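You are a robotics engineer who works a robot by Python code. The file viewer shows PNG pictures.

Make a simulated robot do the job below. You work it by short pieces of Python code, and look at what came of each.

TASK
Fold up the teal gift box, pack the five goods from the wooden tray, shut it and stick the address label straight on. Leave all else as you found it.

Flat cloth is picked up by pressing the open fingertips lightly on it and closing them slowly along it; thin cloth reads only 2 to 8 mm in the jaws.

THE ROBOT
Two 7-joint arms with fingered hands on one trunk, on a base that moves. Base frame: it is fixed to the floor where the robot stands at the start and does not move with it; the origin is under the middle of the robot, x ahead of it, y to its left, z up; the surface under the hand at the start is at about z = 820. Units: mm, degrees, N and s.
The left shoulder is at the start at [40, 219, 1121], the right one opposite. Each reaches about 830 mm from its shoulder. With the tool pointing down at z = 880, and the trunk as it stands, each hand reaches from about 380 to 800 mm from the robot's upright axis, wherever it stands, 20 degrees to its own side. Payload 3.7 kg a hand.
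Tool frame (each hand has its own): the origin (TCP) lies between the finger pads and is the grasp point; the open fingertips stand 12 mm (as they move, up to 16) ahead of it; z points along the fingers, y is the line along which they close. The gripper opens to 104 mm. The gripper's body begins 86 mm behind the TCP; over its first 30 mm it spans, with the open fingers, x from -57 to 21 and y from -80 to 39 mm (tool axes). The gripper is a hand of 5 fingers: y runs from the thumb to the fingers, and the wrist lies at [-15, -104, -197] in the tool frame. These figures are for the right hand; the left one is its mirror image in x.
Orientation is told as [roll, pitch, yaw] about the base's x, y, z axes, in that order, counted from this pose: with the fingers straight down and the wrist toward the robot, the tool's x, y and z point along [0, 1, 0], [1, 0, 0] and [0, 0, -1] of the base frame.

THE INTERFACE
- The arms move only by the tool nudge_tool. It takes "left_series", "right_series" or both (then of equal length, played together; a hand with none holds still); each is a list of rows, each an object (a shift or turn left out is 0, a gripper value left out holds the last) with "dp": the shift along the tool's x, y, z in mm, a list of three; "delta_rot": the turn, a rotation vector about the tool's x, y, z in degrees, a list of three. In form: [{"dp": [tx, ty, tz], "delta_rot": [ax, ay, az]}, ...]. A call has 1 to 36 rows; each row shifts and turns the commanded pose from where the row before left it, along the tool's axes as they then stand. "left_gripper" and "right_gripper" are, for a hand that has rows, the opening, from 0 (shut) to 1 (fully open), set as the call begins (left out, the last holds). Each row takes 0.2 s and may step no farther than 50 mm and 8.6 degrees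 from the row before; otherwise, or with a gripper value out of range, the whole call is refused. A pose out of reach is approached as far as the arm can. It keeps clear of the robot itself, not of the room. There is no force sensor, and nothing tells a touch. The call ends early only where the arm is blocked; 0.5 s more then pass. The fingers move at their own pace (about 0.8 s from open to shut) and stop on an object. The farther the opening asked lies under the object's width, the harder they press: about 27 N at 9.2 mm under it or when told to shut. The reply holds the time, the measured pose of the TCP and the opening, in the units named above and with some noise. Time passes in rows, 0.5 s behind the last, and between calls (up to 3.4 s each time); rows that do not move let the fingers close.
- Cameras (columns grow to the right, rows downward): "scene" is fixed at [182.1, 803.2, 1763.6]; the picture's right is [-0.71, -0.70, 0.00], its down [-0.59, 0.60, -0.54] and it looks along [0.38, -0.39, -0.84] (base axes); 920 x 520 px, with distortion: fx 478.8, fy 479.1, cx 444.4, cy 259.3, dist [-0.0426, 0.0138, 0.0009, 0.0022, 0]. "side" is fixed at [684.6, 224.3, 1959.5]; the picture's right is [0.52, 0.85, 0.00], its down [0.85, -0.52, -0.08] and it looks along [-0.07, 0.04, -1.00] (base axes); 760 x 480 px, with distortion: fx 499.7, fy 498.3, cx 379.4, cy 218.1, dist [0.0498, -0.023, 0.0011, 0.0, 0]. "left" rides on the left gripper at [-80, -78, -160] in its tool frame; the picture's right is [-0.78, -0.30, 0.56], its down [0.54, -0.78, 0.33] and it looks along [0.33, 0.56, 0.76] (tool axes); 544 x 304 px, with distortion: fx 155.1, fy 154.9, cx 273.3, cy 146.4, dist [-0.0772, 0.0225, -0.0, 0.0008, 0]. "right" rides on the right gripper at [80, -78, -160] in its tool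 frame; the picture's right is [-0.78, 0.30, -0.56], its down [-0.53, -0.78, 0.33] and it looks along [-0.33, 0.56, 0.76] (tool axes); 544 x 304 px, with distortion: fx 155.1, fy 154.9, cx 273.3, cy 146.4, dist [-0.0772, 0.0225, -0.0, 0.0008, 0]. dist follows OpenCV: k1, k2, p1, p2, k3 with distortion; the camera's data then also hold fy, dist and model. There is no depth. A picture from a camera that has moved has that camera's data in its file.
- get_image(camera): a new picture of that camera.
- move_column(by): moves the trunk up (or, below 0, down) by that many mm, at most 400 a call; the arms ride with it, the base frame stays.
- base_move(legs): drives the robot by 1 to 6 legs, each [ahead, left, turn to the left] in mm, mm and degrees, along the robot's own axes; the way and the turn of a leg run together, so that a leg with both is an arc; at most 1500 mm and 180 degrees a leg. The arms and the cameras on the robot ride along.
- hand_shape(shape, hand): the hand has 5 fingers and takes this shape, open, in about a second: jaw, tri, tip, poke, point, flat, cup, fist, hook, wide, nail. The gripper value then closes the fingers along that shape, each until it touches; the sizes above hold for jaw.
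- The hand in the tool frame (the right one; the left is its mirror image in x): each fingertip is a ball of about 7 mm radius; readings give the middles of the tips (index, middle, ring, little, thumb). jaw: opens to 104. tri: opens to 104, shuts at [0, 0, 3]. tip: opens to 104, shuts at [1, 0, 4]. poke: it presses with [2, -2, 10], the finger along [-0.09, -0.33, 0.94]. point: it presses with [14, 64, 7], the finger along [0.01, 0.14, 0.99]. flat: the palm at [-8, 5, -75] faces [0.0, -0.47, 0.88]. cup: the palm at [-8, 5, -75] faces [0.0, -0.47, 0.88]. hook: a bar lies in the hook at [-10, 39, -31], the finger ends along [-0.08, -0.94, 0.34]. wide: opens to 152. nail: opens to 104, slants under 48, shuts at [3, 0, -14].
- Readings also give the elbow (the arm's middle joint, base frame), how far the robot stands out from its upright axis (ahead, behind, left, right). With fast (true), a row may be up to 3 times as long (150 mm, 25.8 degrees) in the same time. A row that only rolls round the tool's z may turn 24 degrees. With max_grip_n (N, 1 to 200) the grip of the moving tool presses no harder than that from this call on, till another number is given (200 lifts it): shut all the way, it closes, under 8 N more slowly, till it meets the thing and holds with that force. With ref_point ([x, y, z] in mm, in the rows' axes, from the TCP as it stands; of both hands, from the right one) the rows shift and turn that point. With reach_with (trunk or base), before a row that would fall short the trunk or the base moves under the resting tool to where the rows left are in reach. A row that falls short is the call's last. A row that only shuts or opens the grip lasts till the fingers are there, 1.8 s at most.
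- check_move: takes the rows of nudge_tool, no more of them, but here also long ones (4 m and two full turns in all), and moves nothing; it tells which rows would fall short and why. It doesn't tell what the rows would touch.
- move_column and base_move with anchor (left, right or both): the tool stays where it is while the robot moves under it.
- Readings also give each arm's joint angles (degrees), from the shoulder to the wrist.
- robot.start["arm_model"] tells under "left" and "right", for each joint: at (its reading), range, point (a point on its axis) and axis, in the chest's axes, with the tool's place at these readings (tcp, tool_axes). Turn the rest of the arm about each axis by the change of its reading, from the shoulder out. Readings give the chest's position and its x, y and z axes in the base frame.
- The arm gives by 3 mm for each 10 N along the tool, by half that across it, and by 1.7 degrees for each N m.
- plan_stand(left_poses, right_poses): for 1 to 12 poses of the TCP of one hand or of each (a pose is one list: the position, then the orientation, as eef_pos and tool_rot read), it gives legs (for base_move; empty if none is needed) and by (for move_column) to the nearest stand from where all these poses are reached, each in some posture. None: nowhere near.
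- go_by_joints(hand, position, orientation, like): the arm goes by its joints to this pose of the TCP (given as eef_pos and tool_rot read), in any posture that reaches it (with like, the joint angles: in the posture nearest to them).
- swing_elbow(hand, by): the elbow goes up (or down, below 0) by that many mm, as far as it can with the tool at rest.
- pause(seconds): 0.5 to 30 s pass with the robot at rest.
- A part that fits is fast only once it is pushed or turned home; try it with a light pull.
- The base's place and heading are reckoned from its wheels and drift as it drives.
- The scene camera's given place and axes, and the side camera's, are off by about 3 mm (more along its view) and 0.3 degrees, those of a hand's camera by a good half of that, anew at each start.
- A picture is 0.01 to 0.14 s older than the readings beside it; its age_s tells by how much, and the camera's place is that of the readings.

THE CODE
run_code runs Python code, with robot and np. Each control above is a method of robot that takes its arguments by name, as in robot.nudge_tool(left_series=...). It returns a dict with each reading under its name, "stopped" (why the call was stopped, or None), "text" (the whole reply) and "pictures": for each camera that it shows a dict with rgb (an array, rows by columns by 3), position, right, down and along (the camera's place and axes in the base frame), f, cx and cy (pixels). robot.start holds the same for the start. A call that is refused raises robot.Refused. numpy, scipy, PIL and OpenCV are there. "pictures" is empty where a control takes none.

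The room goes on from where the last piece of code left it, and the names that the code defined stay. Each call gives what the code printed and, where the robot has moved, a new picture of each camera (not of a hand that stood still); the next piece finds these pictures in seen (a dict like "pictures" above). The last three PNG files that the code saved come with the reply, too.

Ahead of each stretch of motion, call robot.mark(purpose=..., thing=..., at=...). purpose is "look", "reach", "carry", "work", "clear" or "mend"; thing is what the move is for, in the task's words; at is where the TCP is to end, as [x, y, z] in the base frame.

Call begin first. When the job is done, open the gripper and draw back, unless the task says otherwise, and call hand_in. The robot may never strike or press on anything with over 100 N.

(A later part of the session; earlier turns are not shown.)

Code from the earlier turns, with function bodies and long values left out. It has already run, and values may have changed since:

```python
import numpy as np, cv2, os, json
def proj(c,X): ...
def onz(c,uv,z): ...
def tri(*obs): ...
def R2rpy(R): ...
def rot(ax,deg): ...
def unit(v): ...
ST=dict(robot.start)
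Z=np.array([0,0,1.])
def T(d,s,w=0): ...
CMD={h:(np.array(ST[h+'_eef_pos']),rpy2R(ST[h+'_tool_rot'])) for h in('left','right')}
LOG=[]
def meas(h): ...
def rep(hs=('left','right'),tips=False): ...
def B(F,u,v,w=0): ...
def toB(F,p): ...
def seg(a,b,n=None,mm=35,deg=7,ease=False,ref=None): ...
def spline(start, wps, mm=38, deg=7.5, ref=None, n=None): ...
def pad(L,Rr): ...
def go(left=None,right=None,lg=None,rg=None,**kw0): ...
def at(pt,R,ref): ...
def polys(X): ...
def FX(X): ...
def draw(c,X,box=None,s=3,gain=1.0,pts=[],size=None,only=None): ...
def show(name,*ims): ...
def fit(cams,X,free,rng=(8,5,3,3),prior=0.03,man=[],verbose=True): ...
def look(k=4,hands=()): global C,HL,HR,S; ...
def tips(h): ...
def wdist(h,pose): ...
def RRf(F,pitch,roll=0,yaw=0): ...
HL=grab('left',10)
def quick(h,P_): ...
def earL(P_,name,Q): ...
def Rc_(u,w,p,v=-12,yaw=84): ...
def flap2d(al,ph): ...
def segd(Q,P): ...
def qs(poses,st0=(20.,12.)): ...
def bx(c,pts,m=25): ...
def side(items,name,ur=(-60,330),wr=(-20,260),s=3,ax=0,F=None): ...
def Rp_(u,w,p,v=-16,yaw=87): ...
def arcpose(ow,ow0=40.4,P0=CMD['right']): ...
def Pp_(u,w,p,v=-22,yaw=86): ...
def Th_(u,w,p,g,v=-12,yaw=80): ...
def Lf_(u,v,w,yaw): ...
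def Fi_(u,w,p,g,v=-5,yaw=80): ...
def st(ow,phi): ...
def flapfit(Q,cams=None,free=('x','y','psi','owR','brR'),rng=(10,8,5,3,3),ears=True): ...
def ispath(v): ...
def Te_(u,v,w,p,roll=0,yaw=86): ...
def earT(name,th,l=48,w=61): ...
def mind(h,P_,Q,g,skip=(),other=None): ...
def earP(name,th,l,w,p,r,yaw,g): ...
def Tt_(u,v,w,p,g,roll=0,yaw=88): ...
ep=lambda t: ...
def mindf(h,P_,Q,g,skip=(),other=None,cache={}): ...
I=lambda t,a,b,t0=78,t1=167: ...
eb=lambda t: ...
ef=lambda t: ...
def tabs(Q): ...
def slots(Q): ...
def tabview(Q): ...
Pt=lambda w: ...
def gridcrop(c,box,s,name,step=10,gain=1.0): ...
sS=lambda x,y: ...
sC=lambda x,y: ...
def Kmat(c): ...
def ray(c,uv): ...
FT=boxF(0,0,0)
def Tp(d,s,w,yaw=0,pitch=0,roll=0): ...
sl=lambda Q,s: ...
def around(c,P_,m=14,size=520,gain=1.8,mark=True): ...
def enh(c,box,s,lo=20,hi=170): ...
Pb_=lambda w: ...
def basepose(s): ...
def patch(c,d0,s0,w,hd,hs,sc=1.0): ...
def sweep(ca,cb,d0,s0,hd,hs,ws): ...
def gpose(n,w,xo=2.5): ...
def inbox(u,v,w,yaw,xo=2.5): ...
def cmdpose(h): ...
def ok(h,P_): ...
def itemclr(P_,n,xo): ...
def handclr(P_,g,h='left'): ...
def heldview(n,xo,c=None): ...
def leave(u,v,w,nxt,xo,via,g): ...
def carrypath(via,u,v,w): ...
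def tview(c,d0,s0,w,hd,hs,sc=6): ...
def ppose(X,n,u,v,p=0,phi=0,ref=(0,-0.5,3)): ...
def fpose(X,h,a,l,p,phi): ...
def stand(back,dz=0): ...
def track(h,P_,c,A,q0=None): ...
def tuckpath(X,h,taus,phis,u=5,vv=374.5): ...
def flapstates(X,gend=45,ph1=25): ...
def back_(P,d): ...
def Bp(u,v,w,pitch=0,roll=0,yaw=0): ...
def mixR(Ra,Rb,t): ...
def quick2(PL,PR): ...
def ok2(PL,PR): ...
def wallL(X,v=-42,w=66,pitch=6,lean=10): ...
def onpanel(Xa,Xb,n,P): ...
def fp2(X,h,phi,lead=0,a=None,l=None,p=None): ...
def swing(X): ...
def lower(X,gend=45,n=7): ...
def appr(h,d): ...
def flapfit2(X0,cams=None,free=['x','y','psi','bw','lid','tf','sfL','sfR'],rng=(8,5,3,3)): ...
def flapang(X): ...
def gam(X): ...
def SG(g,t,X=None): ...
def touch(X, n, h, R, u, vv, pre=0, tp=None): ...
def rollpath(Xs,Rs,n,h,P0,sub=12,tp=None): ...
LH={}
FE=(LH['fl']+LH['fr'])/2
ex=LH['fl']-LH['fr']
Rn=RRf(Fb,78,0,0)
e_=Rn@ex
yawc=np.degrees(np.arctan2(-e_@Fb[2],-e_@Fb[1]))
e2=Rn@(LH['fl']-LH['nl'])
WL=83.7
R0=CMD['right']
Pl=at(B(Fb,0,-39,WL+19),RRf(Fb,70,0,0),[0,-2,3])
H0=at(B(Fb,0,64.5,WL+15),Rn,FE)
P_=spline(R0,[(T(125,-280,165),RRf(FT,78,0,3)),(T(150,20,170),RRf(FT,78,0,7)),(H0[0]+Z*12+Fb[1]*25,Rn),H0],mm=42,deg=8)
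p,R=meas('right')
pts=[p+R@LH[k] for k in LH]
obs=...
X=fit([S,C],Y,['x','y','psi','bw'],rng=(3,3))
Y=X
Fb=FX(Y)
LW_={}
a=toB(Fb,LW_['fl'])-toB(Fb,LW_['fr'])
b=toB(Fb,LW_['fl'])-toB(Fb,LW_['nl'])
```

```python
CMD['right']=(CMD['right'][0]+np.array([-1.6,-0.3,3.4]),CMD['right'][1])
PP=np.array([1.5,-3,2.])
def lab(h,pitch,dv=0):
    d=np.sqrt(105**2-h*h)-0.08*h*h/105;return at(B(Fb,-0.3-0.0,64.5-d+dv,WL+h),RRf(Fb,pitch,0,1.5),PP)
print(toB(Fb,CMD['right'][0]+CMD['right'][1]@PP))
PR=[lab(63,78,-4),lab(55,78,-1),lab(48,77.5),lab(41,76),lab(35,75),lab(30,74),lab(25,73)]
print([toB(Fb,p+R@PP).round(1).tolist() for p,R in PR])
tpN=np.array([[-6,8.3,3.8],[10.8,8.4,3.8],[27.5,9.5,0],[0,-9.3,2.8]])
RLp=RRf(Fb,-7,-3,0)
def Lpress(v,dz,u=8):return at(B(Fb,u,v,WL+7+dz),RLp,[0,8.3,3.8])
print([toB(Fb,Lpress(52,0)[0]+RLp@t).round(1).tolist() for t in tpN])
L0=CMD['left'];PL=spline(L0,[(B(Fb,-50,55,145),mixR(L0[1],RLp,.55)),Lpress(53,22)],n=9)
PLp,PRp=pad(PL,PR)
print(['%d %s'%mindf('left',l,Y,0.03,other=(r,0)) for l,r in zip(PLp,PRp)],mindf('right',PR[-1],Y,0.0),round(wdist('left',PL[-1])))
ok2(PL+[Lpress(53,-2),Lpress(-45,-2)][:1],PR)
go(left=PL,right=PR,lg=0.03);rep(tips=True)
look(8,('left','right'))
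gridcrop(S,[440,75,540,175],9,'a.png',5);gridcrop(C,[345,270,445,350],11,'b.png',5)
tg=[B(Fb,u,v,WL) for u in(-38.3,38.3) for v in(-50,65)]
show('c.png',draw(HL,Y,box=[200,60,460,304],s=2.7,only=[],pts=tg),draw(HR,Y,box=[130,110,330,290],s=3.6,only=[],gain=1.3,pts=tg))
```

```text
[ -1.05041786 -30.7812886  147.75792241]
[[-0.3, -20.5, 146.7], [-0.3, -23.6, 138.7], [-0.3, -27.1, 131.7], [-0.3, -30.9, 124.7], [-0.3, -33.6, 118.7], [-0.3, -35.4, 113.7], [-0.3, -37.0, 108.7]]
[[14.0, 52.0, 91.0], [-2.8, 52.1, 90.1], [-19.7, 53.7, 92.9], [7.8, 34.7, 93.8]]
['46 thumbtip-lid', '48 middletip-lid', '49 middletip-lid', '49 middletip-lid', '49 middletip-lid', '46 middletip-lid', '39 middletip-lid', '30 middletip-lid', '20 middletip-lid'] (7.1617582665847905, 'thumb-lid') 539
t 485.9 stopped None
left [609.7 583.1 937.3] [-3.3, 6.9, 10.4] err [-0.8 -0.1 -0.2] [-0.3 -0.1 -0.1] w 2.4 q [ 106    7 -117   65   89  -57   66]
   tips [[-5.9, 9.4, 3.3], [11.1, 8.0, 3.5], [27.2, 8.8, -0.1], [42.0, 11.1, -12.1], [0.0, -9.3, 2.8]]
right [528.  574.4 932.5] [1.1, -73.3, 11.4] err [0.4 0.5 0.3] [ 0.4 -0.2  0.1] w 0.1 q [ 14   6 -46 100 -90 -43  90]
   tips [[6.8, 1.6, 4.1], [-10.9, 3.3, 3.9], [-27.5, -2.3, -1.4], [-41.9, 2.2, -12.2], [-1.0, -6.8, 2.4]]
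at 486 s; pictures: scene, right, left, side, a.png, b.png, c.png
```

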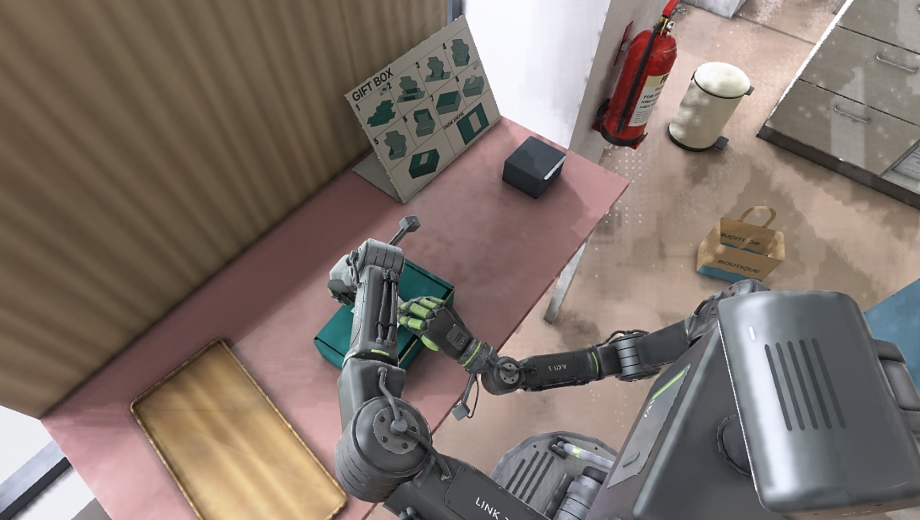

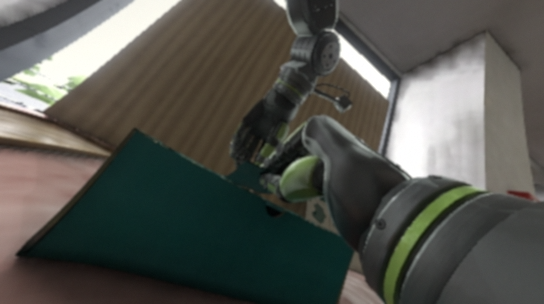

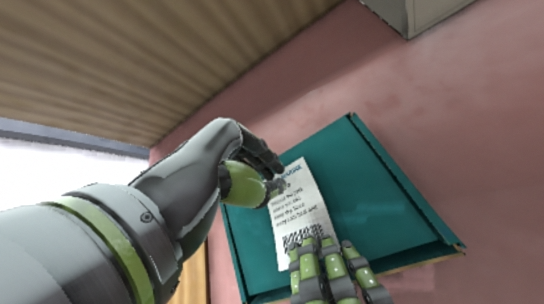

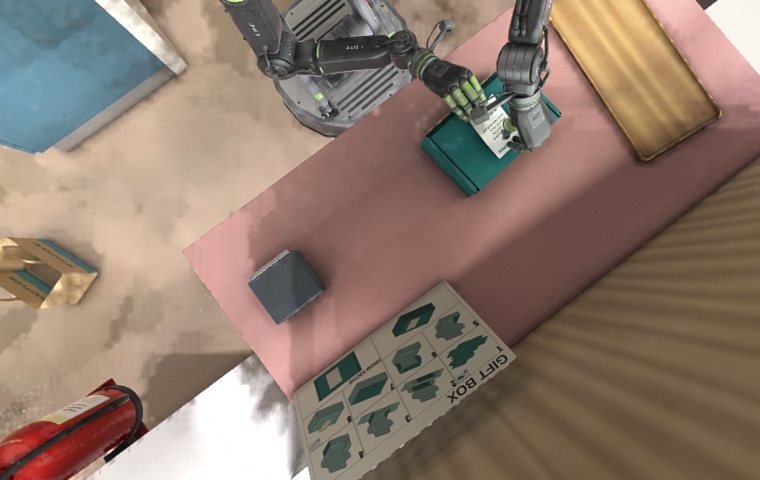

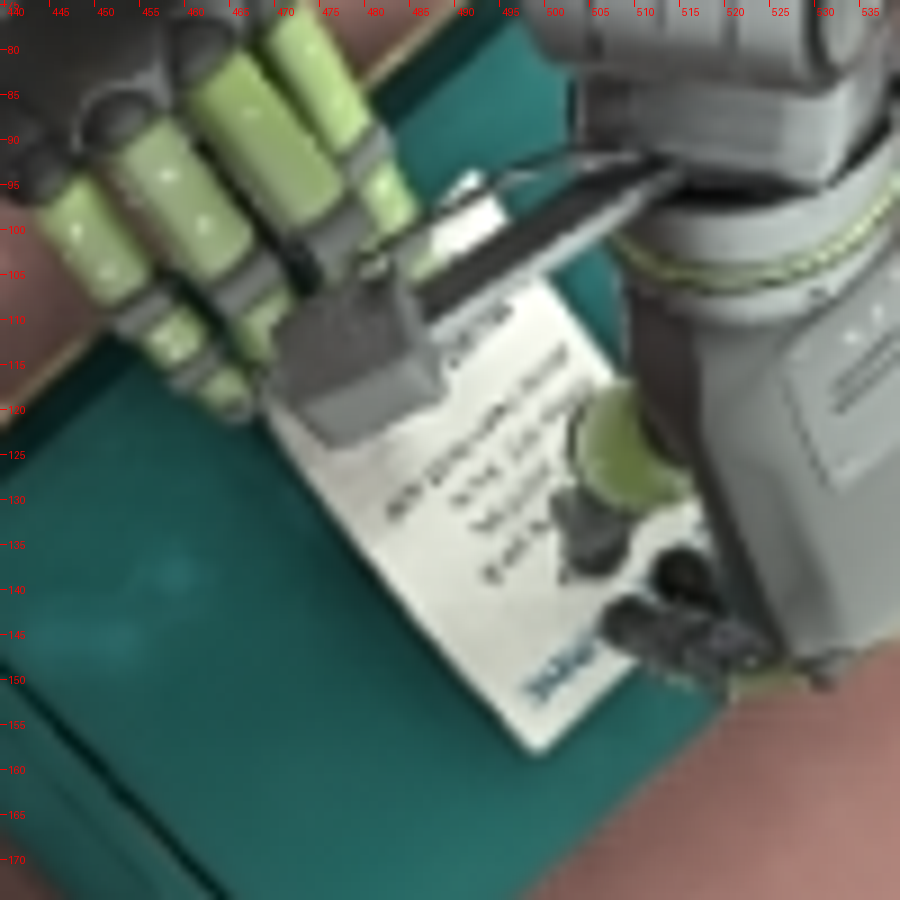

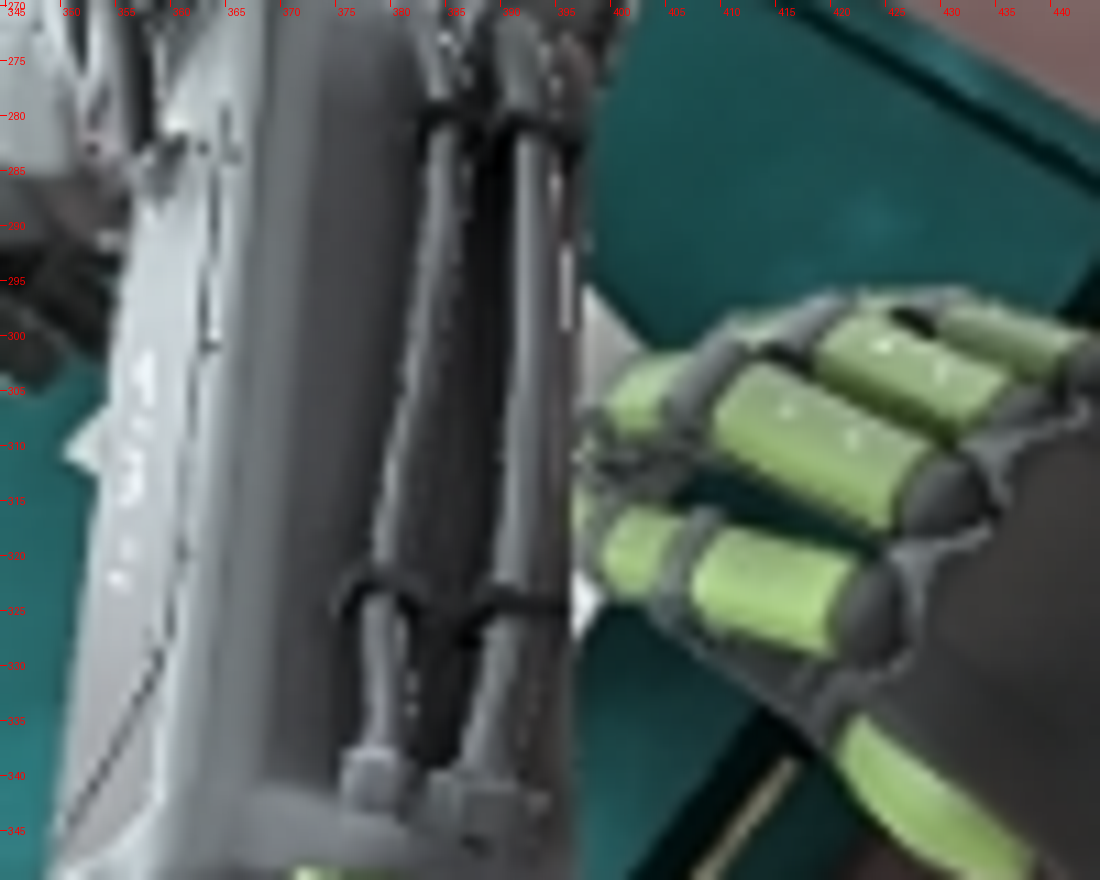

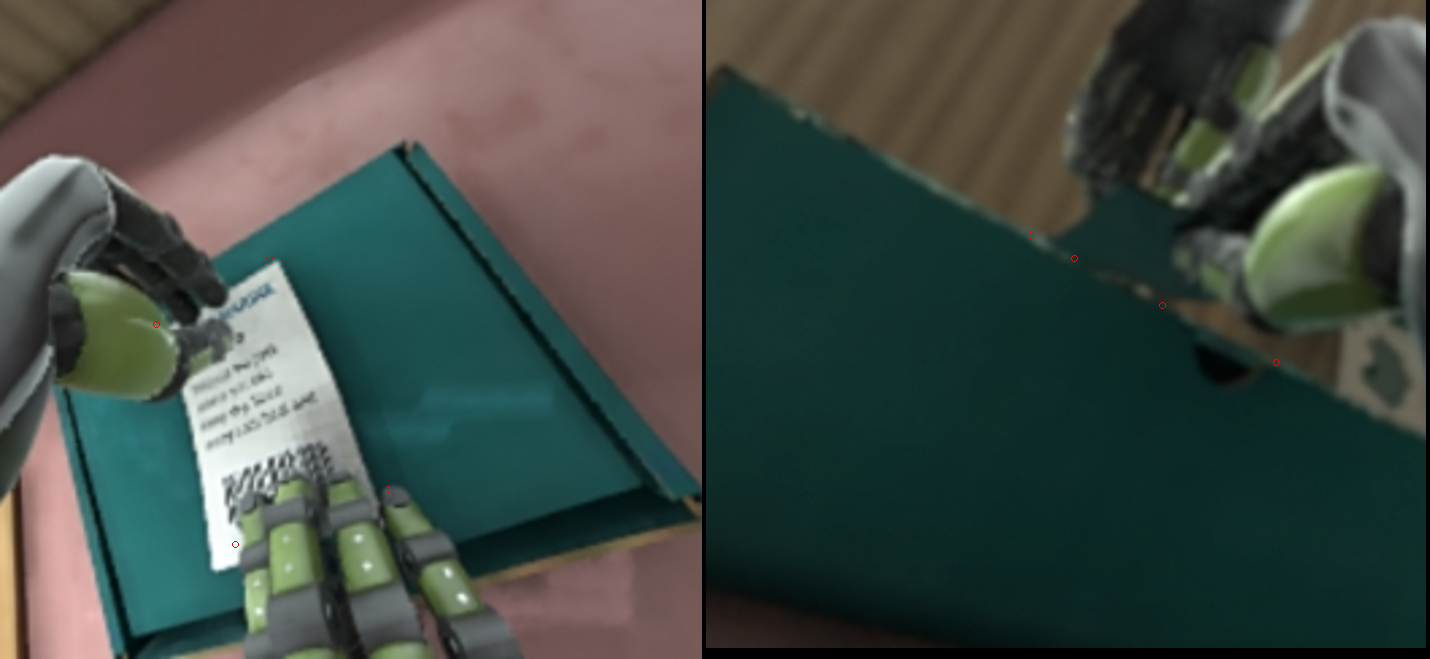

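```python
fr=onz(S,np.array([499.2,158.8]),820+WL);fl=onz(C,np.array([350.0,310.6]),820+WL)
print(toB(Fb,fr).round(1),toB(Fb,fl).round(1))
nl,e=tri((S,np.array([492.0,93.2])),(HL,np.array([200+213/2.7-.5,60+572/2.7-.5])));print(toB(Fb,nl).round(1),e,toB(Fb,onz(S,np.array([492.0,93.2]),820+110)).round(1))
print(toB(Fb,onz(S,np.array([440+265/9-.5,75+420/9-.5]),820+104)).round(1))
```

```text
[40.1 64.  83.7] [-36.   63.2  83.7]
[-32.  -48.5 120. ] [array([-0.7, -0.2]), array([-1.1, -1.2])] [-36.7 -48.1 110. ]
[ 37.8 -37.7 104. ]
at 486 s; pictures: none, as the robot has not moved
```

```python
RLp=RRf(Fb,-7,-4,0)
PL=[Lpress(55,8,9),Lpress(55,1,9),Lpress(55,-2.8,9)];ok('left',PL)
robot.mark(purpose='work',thing='address label',at=[float(x) for x in PL[-1][0]])
go(left=PL);rep(('left',),True);print([toB(Fb,q).round(1).tolist() for q in tips('left')])
R0=CMD['right']
PR=[(R0[0]+Z*2,R0[1]),(R0[0]+Z*2.5,R0[1])]
robot.mark(purpose='clear',thing='address label',at=[float(x) for x in R0[0]-Fb[2]*70])
go(right=PR,rg=0.1,max_grip_n=200);rep(('right',),True)
look(4,('left','right'))
show('c.png',draw(HL,Y,box=[200,60,460,304],s=2.7,only=[],pts=tg),draw(HR,Y,box=[130,110,330,290],s=3.6,only=[],gain=1.5,pts=tg))
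```

```text
t 487.0 stopped None
left [613.9 582.5 916.4] [-4.0, 6.7, 10.5] err [ 1.2 -0.2  3.7] [ 0.1 -0.3  0.1] w 3.1 q [ 103    7 -117   64   87  -55   67]
   tips [[-6.2, 7.3, 3.3], [11.2, 7.2, 3.3], [27.2, 8.8, -0.1], [42.0, 11.1, -12.1], [0.0, -9.3, 2.8]]
[[15.5, 55.3, 92.7], [-1.8, 55.1, 91.5], [-18.0, 57.1, 93.6], [-33.6, 60.7, 104.2], [9.2, 38.8, 94.7]]
t 488.0 stopped None
right [527.2 572.9 935.8] [1.0, -73.5, 11.4] err [-0.4 -1.   1.1] [ 0.4 -0.4  0. ] w 12.6 q [ 14   5 -46 100 -89 -43  89]
   tips [[5.7, 12.0, 4.1], [-10.9, 12.6, 4.4], [-26.9, 12.6, -0.6], [-41.7, 13.7, -12.3], [-0.2, -18.0, 3.3]]
at 488 s; pictures: scene, right, left, side, c.png
```

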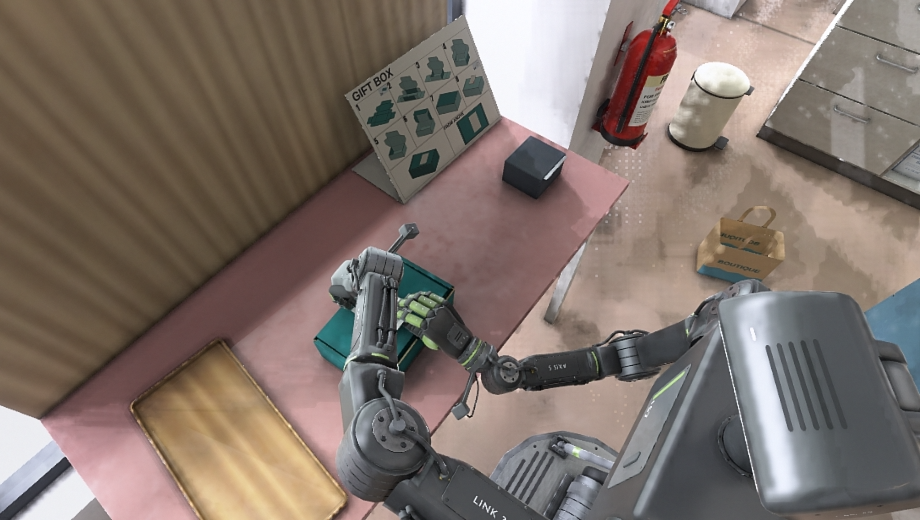

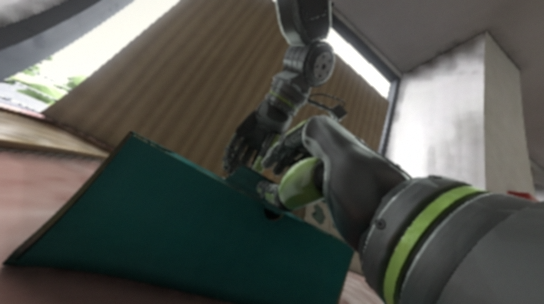

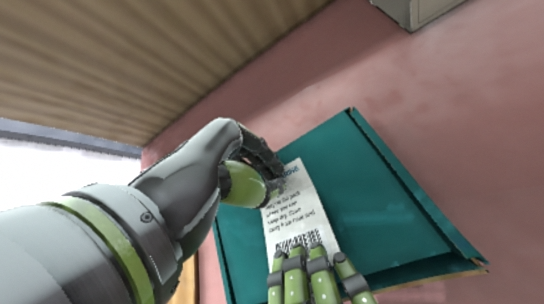

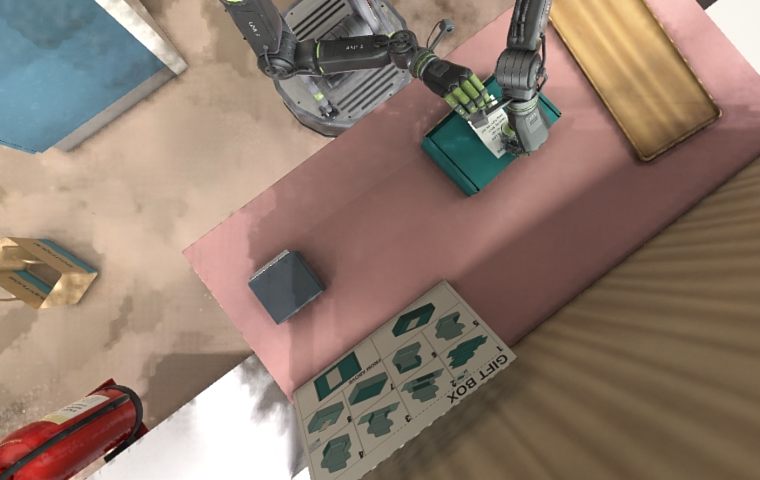

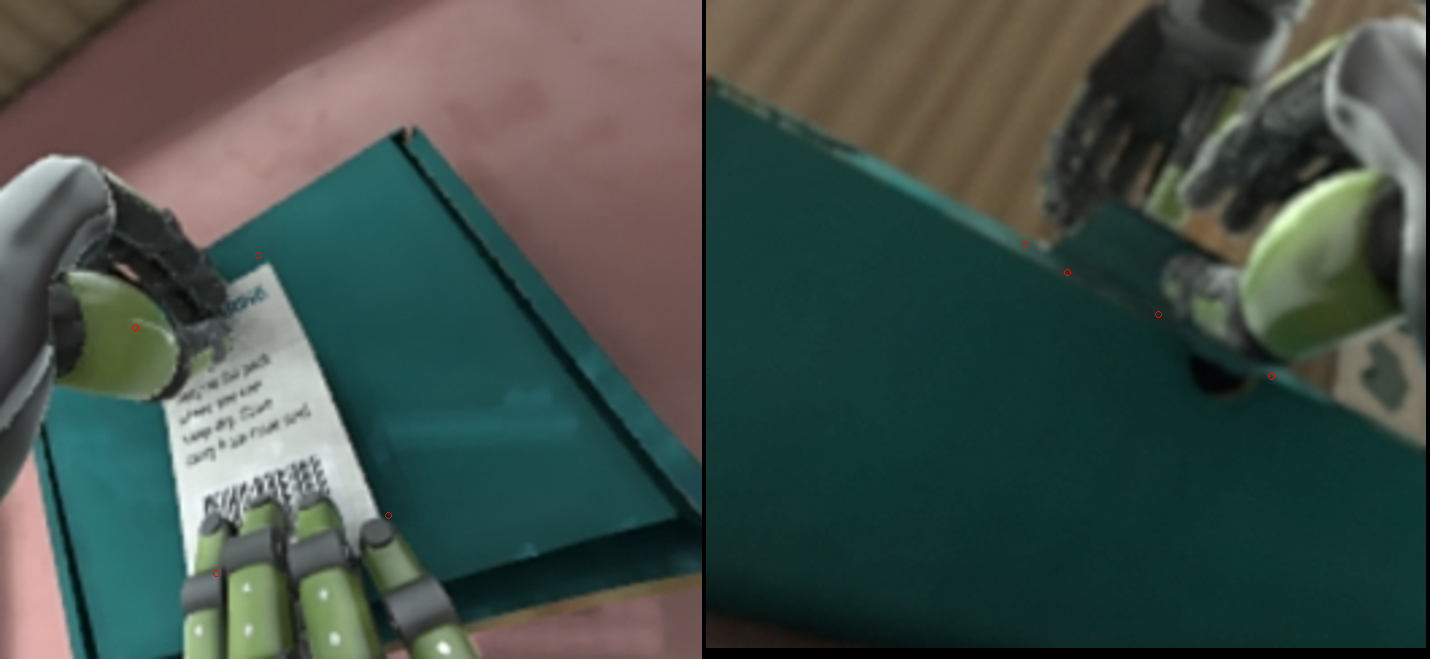

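```python
R0=CMD['right']
PR=[(R0[0]-Fb[2]*14+Z*1,R0[1])]
PR+=spline(PR[0],[(R0[0]-Fb[2]*36+Z*6+Fb[1]*10,R0[1]),Bp(90,-100,145,66,0,3),Bp(240,-105,175,55,0,5)],mm=40)
print(['%d %s'%mindf('right',p,Y,0.14,other=(CMD['left'],0.03)) for p in PR],quick('right',PR));ok('right',PR)
go(right=PR[:4]);go(right=PR[4:],rg=0.6);rep()
look(6,('left','right'))
show('c.png',draw(HL,Y,box=[200,60,460,304],s=2.7,only=[],pts=tg),draw(HR,Y,box=[40,110,280,290],s=3.3,only=[],gain=1.5,pts=tg))
show('a.png',draw(S,Y,box=[440,75,540,175],s=7,only=[],pts=tg),draw(C,Y,box=[345,270,445,350],s=8.7,only=[],pts=tg))
```

```text
['5 thumb-tf', '19 thumb-fw', '34 thumbtip-fw', '47 thumbtip-fw', '56 thumbtip-owR', '74 thumbtip-owR', '99 ', '99 '] every row is in reach
t 491.4 stopped None
left [613.7 582.7 917.2] [-3.9, 6.7, 10.6] err [1.  0.  4.5] [ 0.2 -0.3  0.2] w 2.7 q [ 103    7 -117   64   87  -55   66]
right [507.1 326.2 992.8] [1.0, -55.1, 15.3] err [ 0.4 -0.6 -2.2] [0.6 0.1 0.3] w 63.8 q [  2  57 -18 137 -20 -42  71]
at 492 s; pictures: scene, right, side, c.png, a.png
```

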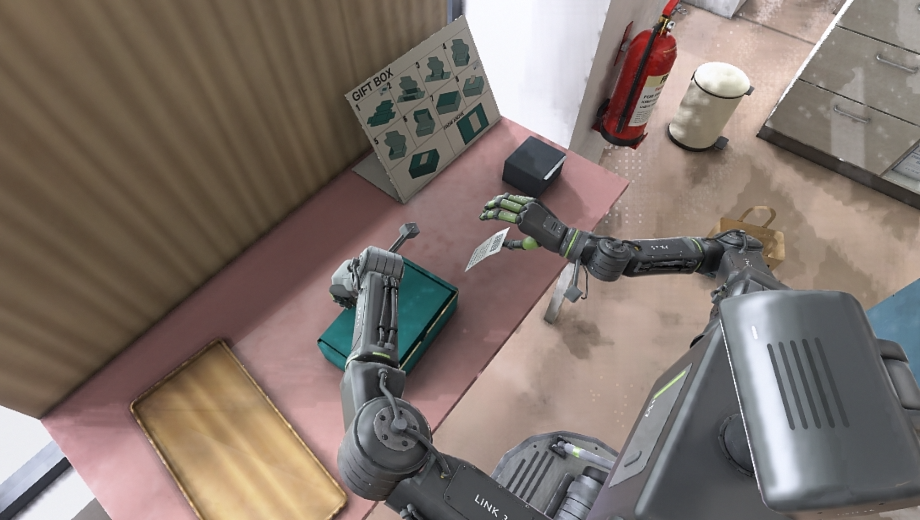

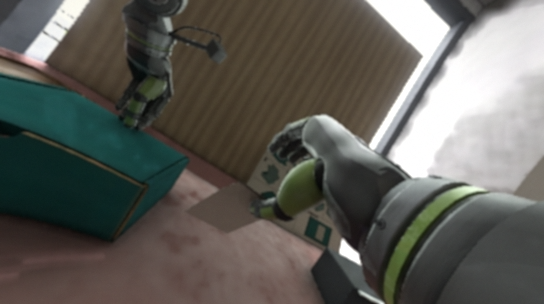

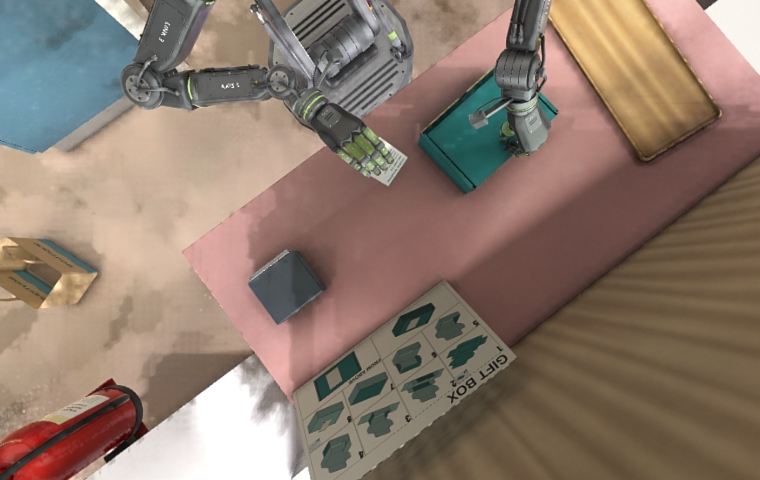

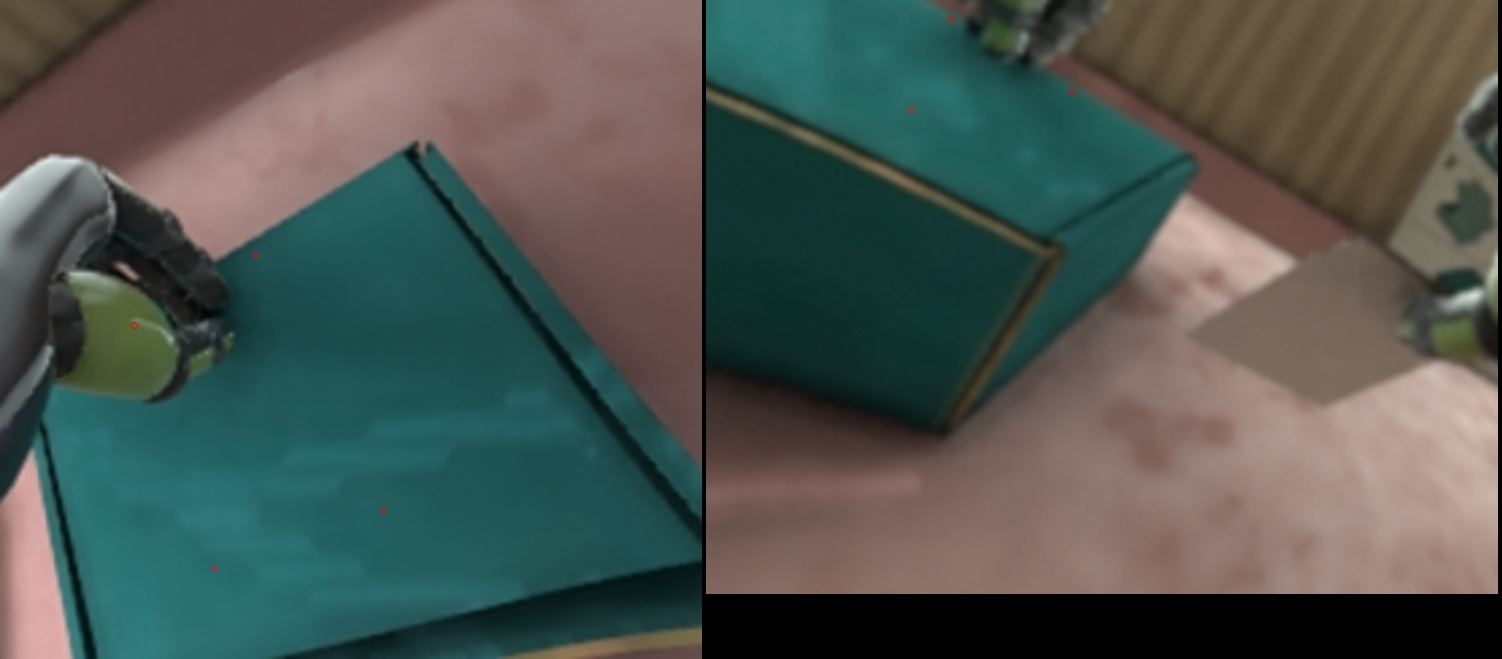

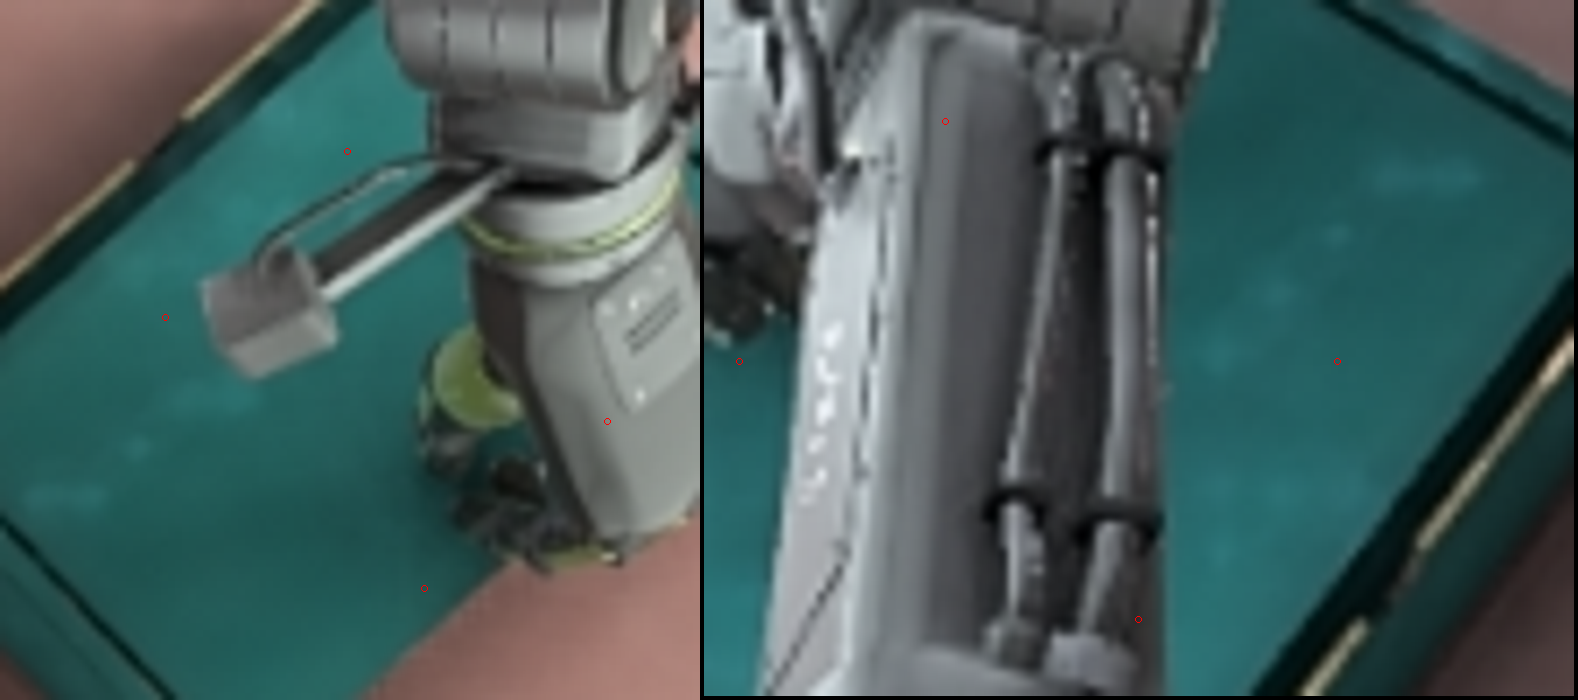

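```python
look(12,('left','right'))
Yo=Y;X=fit([S,C,HR],{**Y,'x':Y['x']-10},['x','y','psi','bw'],rng=(6,4,3,3));print(toB(Fb,[X['x'],X['y'],820]))
gridcrop(S,[345,120,425,200],11,'a.png',5);gridcrop(C,[455,205,545,280],11,'b.png',5);gridcrop(HR,[175,160,305,250],8,'c.png',5,1.4)
print(ST['right_fingertips'],[toB(FX(X),q).round(1).tolist() for q in tips('left')])
for l in LOG[-4:]:print(l['t'],l['right_eef_pos'],l['left_eef_pos'],l['right_fingertips'][4],l['left_fingertips'][:2])
```

```text
{'x': (555.4, 0.1), 'y': (579.6, 0.1), 'psi': (10.7, 0.1), 'bw': (84.8, 0.1)} n [228, 184, 184] med 0.24 table [192.6 161. ]
[ 0.89133033 -9.6308148   0.        ]
[[6.4, 38.4, 4.6], [-11.0, 38.5, 4.1], [-28.0, 38.5, -0.1], [-43.1, 40.9, -12.4], [-1.0, -41.7, 3.2]] [[14.4, 66.9, 92.5], [-2.4, 65.4, 92.3], [-19.4, 66.5, 94.4], [-35.0, 70.0, 105.1], [7.9, 48.3, 95.5]]
487.0 [528.4, 574.4, 932.3] [613.9, 582.5, 916.4] [-1.0, -6.8, 2.4] [[-6.2, 7.3, 3.3], [11.2, 7.2, 3.3]]
488.0 [527.2, 572.9, 935.8] [613.5, 582.2, 916.7] [-0.2, -18.0, 3.3] [[-6.6, 9.0, 3.4], [10.4, 8.0, 3.3]]
489.3 [484.6, 471.3, 965.3] [613.7, 581.1, 915.7] [0.1, -15.5, 2.3] [[-5.8, 8.4, 4.7], [10.4, 8.0, 3.3]]
491.4 [507.1, 326.2, 992.8] [613.7, 582.7, 917.2] [-1.0, -41.7, 3.2] [[-6.4, 9.5, 4.1], [10.4, 8.0, 3.3]]
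at 492 s; pictures: a.png, b.png, c.png
```

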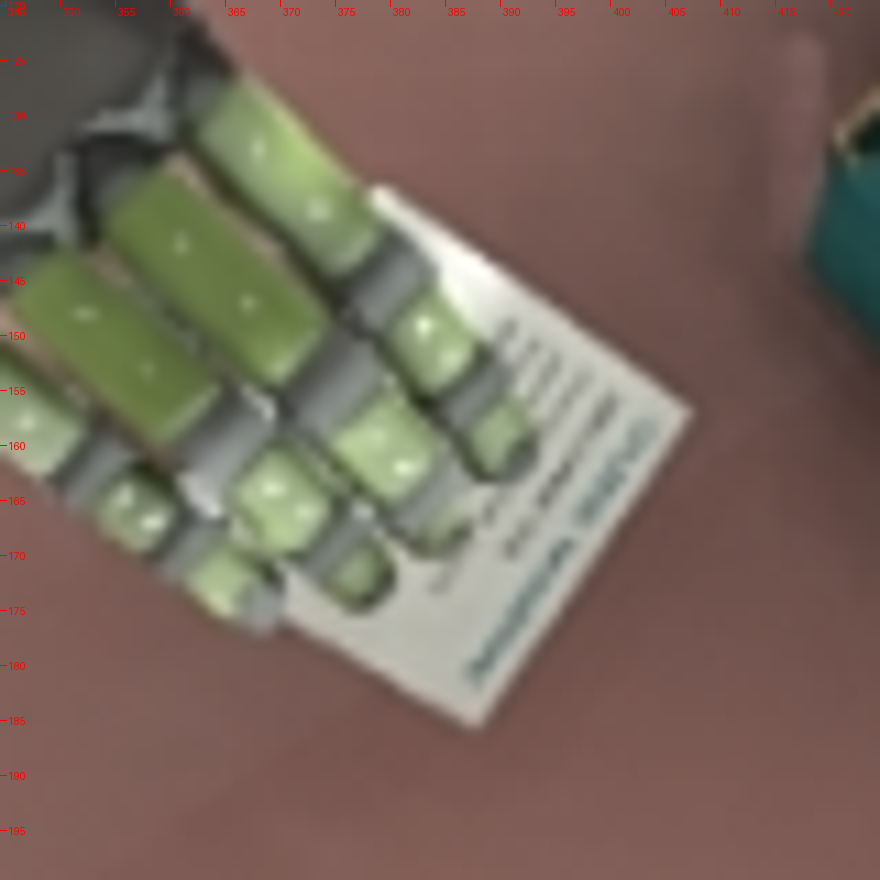

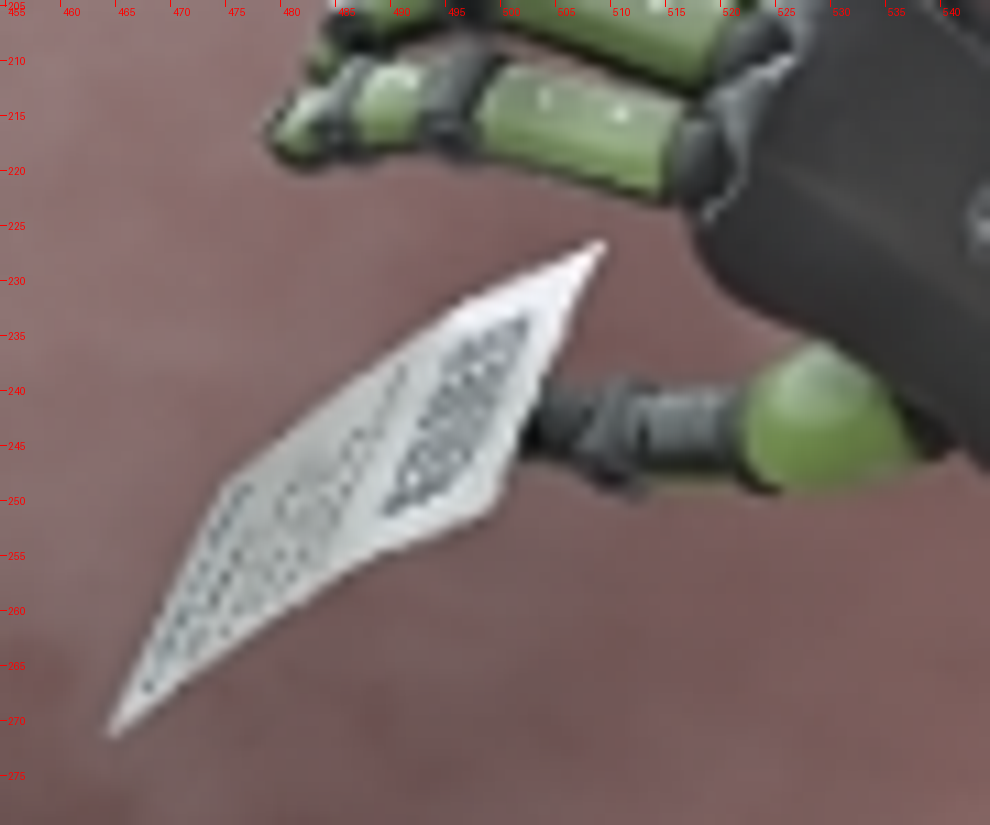

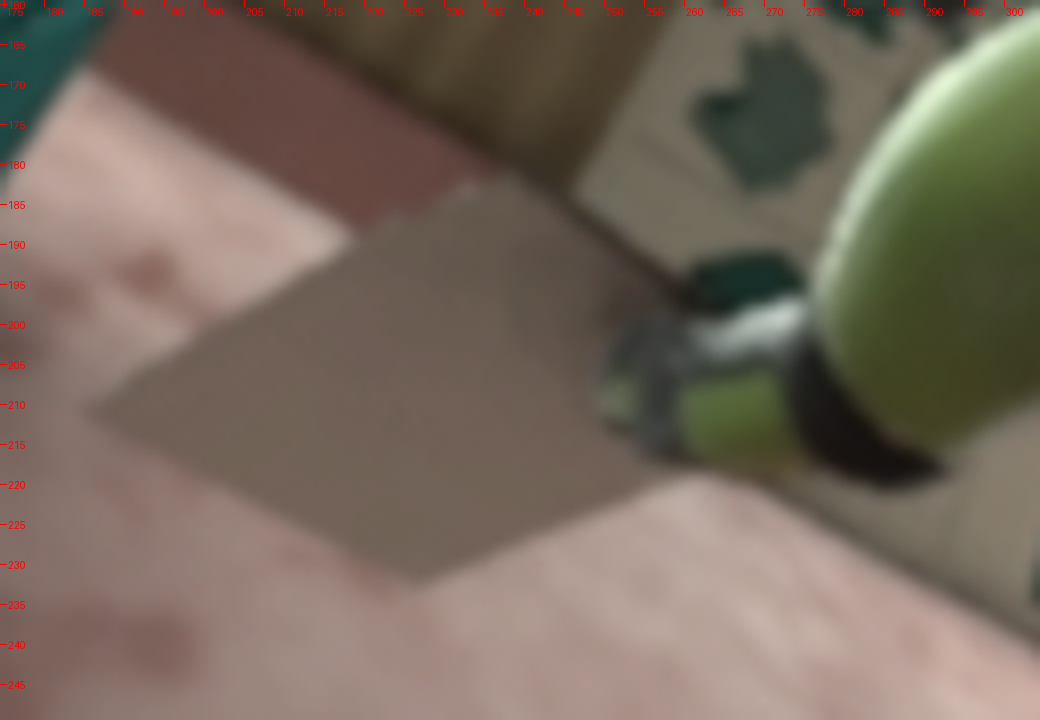

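```python
Y=X;Fb=FX(Y)
obs={'nl':[(S,(379.0,136.1)),(C,(499.7,250.9)),(HR,(238.5,180.8))],'fl':[(S,(407.9,156.9)),(C,(464.0,272.0)),(HR,(184.3,210.8))],'fr':[(S,(387.8,186.0)),(C,(475.2,248.3)),(HR,(227,232.9))]}
p,R=meas('right');LH={}
for k,o in obs.items():
    P,e=tri(*[(c,np.array(u)) for c,u in o[:2]]);P3,e3=tri(*[(c,np.array(u)) for c,u in o]);LH[k]=R.T@(P-p);print(k,toB(Fb,P).round(1),'tool',LH[k].round(1),(R.T@(P3-p)).round(1),[x.tolist() for x in e3])
ex=unit(LH['fr']-LH['fl']);LH['nr']=LH['nl']+ex*76.6;print(LH['nr'].round(1),proj(C,p+R@LH['nr']),'(509.8,226.1)')
ey=LH['fl']-LH['nl'];print(np.linalg.norm(ey),np.linalg.norm(LH['fr']-LH['fl']),ex@unit(ey));ey=unit(ey-ex*(ex@ey));ez=np.cross(ex,ey);Ml=np.c_[ex,ey,ez];print(Ml.round(3))
th=np.array(ST['right_fingertips'][4]);print('thumb in label frame',(Ml.T@(th-(LH['nl']+LH['nr'])/2)).round(1))
for inc in(35,25,12):
    Rw=rot(Fb[1],-inc)@np.c_[Fb[1],Fb[2],Z]@Ml.T;print(inc,R2rpy(Rw).round(),'z',toB(Fb,Fb[0]+Rw[:,2]).round(2),'wrist',toB(Fb,Fb[0]+Rw@np.array([-15,-104,-197])-Rw@th).round())
```

```text
nl [ 207.6 -122.7  157.4] tool [ 34.8 -27.3 -11.6] [ 35.6 -27.  -11.7] [[0.0, -0.4], [-0.5, 0.2], [1.2, 0.6]]
fl [176.6 -62.9  65.3] tool [ 59.1 -67.3  92.5] [ 59.2 -67.   92.3] [[-0.1, -0.0], [-0.1, -0.1], [-0.1, 0.1]]
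fr [250.6 -46.3  52. ] tool [-16.3 -72.2 107.4] [-16.  -71.8 107.2] [[0.1, -0.1], [-0.1, -0.0], [0.1, 0.2]]
[-40.2 -32.1   3.3] [509.75628191 226.49237896] (509.8,226.1)
114.13958243896617 77.0305999354562 -0.008897942180768831
[[-0.979  0.204  0.01 ]
 [-0.063 -0.351  0.934]
 [ 0.195  0.914  0.357]]
thumb in label frame [ 0.6 11.3 -8.6]
35 [-25. -75.  25.] z [ 0.19  0.95 -0.23] wrist [ -21. -209.  -12.]
25 [-51. -84.  50.] z [ 0.19  0.98 -0.06] wrist [ -21. -203.  -48.]
12 [-168.  -81.  168.] z [0.19 0.97 0.16] wrist [ -21. -187.  -93.]
at 492 s; pictures: none, as the robot has not moved
```

```python
def Rlab(Ml,pitch):
    # hand orientation with the label's cross axis along +u and the tool pitched as given
    f=lambda inc:rot(Fb[1],-inc)@np.c_[Fb[1],Fb[2],Z]@Ml.T
    inc=min(np.arange(0,80,.25),key=lambda i:abs(np.degrees(np.arccos(-f(i)[2,2]))-pitch));return f(inc),inc
Mg=rot(np.array([1.,0,0]),-10)@Ml;print(Mg[:,1])
Rh,inc=Rlab(Mg,74);print(inc,R2rpy(Rh))
TH2=np.array([-0.5,-19,3.])
Hh=at(B(Fb,0,-28,WL+92),Rh,TH2);Hl=at(B(Fb,0,-38,WL+13),Rlab(Mg,70)[0],TH2)
R0=CMD['right'];print(toB(Fb,R0[0]+R0[1]@th),toB(Fb,Hh[0]))
PR=spline(R0,[(B(Fb,170,-75,205),mixR(R0[1],Rh,.6)),(B(Fb,70,-38,205),mixR(R0[1],Rh,.95)),Hh],mm=30,deg=6)
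print([round(float((p+R@LH['fr'])[2]-820)) for p,R in PR],[round(toB(Fb,p+R@LH['fl'])[0]) for p,R in PR])
RLq=rot(Fb[1],-3)@RRf(Fb,0,0,-88)
tpQ=np.array([[-6,41,3.8],[11,41,3.8],[27.7,41,0],[0,-41.5,3]]);print([(RLq@t)[2].round(1) for t in tpQ])
def Lq(v,dz,u=8):return at(B(Fb,u,v,WL+7.6+dz),RLq,[2.5,41,3.8])
L0=CMD['left'];PL=spline(L0,[(L0[0]+Z*22,L0[1]),(B(Fb,-60,45,140),mixR(L0[1],RLq,.5)),(B(Fb,-135,30,140),RLq)],mm=35,deg=8)
PL,PR2=pad(PL,[R0]*3+PR)
print(['%d %s'%mindf('left',l,Y,0.65,other=(r,0.2)) for l,r in zip(PL,PR2)]);print(round(wdist('left',Lq(42,0))),round(wdist('left',Lq(5,0))))
print(quick2(PL+[Lq(38,20),Lq(38,-4),Lq(5,-4)],PR2+seg(Hh,Hl,n=4)+[(Hl[0]-Fb[2]*25,Hl[1])]))
print(mindf('right',Hl,Y,0.2),mindf('left',Lq(5,0),Y,0.65,skip=[('','lid')],other=(Hl,0.2)))
```

```text
[ 0.20433201 -0.18729281  0.96081727]
27.5 [-17.16148702 -73.2207076   16.38681512]
[ 242.32421661 -115.7404408   139.00591516] [ -1.64295888 -25.26804399 194.67596117]
[73, 89, 97, 100, 102, 105, 106, 102, 97] [158, 137, 115, 91, 67, 43, 16, -12, -39]
[np.float64(-3.6), np.float64(-4.4), np.float64(-1.5), np.float64(-2.9)]
['19 middletip-lid', '27 middletip-lid', '33 middletip-lid', '37 middletip-lid', '39 middletip-lid', '41 middletip-lid', '41 middletip-lid', '42 middletip-lid', '42 middletip-lid', '43 middletip-lid', '43 middletip-lid', '43 middletip-lid']
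588 552
every row is in reach
(3.3065169813661335, 'thumb-lid') (8.512599740878203, 'index-HAND')
at 492 s; pictures: scene, side
```

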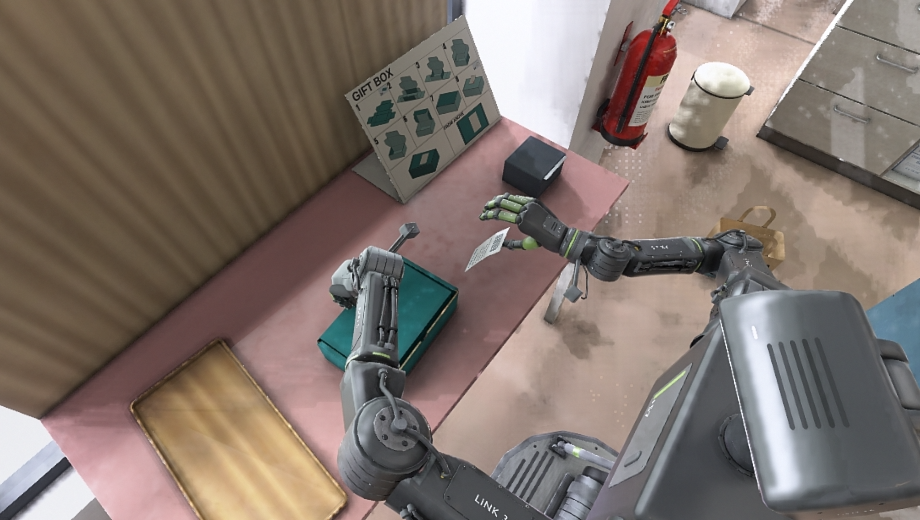

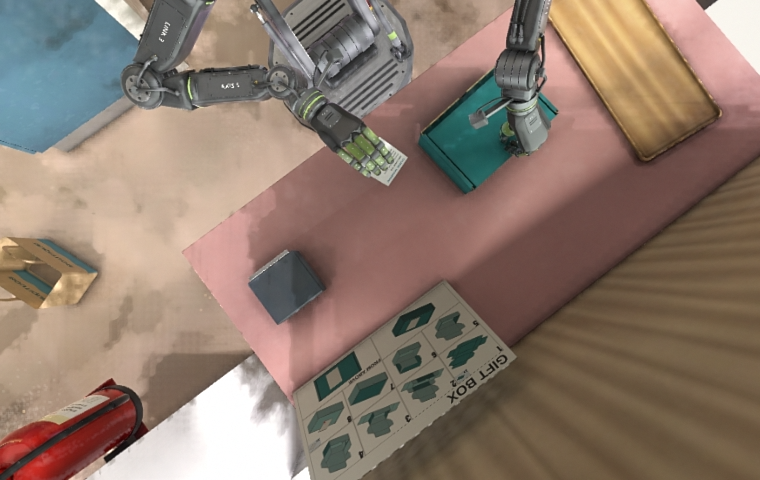

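```python
PR=spline(R0,[(B(Fb,215,-88,212),mixR(R0[1],Rh,.55)),(B(Fb,80,-38,215),mixR(R0[1],Rh,.95)),Hh],mm=30,deg=6)
print([round(float((p+R@LH['fr'])[2]-820)) for p,R in PR],[round(toB(Fb,p+R@LH['fl'])[0]) for p,R in PR])
PL=spline(L0,[(L0[0]+Z*22,L0[1]),(B(Fb,-60,45,140),mixR(L0[1],RLq,.5)),(B(Fb,-135,30,140),RLq)],mm=35,deg=8)
PR=[R0]*2+PR;ok2(PL,PR)
robot.mark(purpose='mend',thing='address label',at=[float(x) for x in Hl[0]])
go(left=PL,right=PR,lg=0.65,rg=0.2);rep(tips=True);print([(cmdpose(h)[0]-CMD[h][0]).round(1) for h in CMD])
look(10,('left','right'))
gridcrop(S,[440,65,540,165],9,'a.png',5);gridcrop(C,[345,265,445,345],11,'b.png',5)
show('c.png',draw(HL,Y,box=[220,40,460,280],s=2.7,only=[]),draw(HR,Y,box=[130,110,330,290],s=3.6,only=[],gain=1.3))
```

```text
[80, 100, 106, 109, 111, 114, 116, 114, 107, 97] [174, 167, 147, 122, 97, 71, 45, 16, -11, -39]
t 495.8 stopped None
left [561.4 718.6 959. ] [-3.0, -0.2, -77.1] err [ 1.6  0.8 -1. ] [-0.3 -0.1  0.2] w 68.6 q [ 91  27 -87  50 123 -79 -64]
   tips [[-6.1, 40.4, 4.0], [10.5, 41.8, 3.5], [26.4, 40.4, 0.1], [42.0, 44.3, -13.5], [-0.2, -42.2, 3.2]]
right [ 530.6  577.7 1014.1] [-16.7, -73.7, 16.3] err [ 0.4  1.2 -0.6] [ 0.3 -0.4  0.4] w 6.0 q [ 27   2 -55 104 -76 -63  65]
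   tips [[6.2, 5.1, 3.8], [-11.7, 4.5, 3.6], [-27.1, -0.5, 0.2], [-43.1, 2.1, -12.2], [-0.2, -16.1, 2.7]]
[array([-0.2, -0.4, -0.3]), array([-0.3, -0.5, -0.1])]
at 496 s; pictures: scene, right, left, side, a.png, b.png, c.png
```

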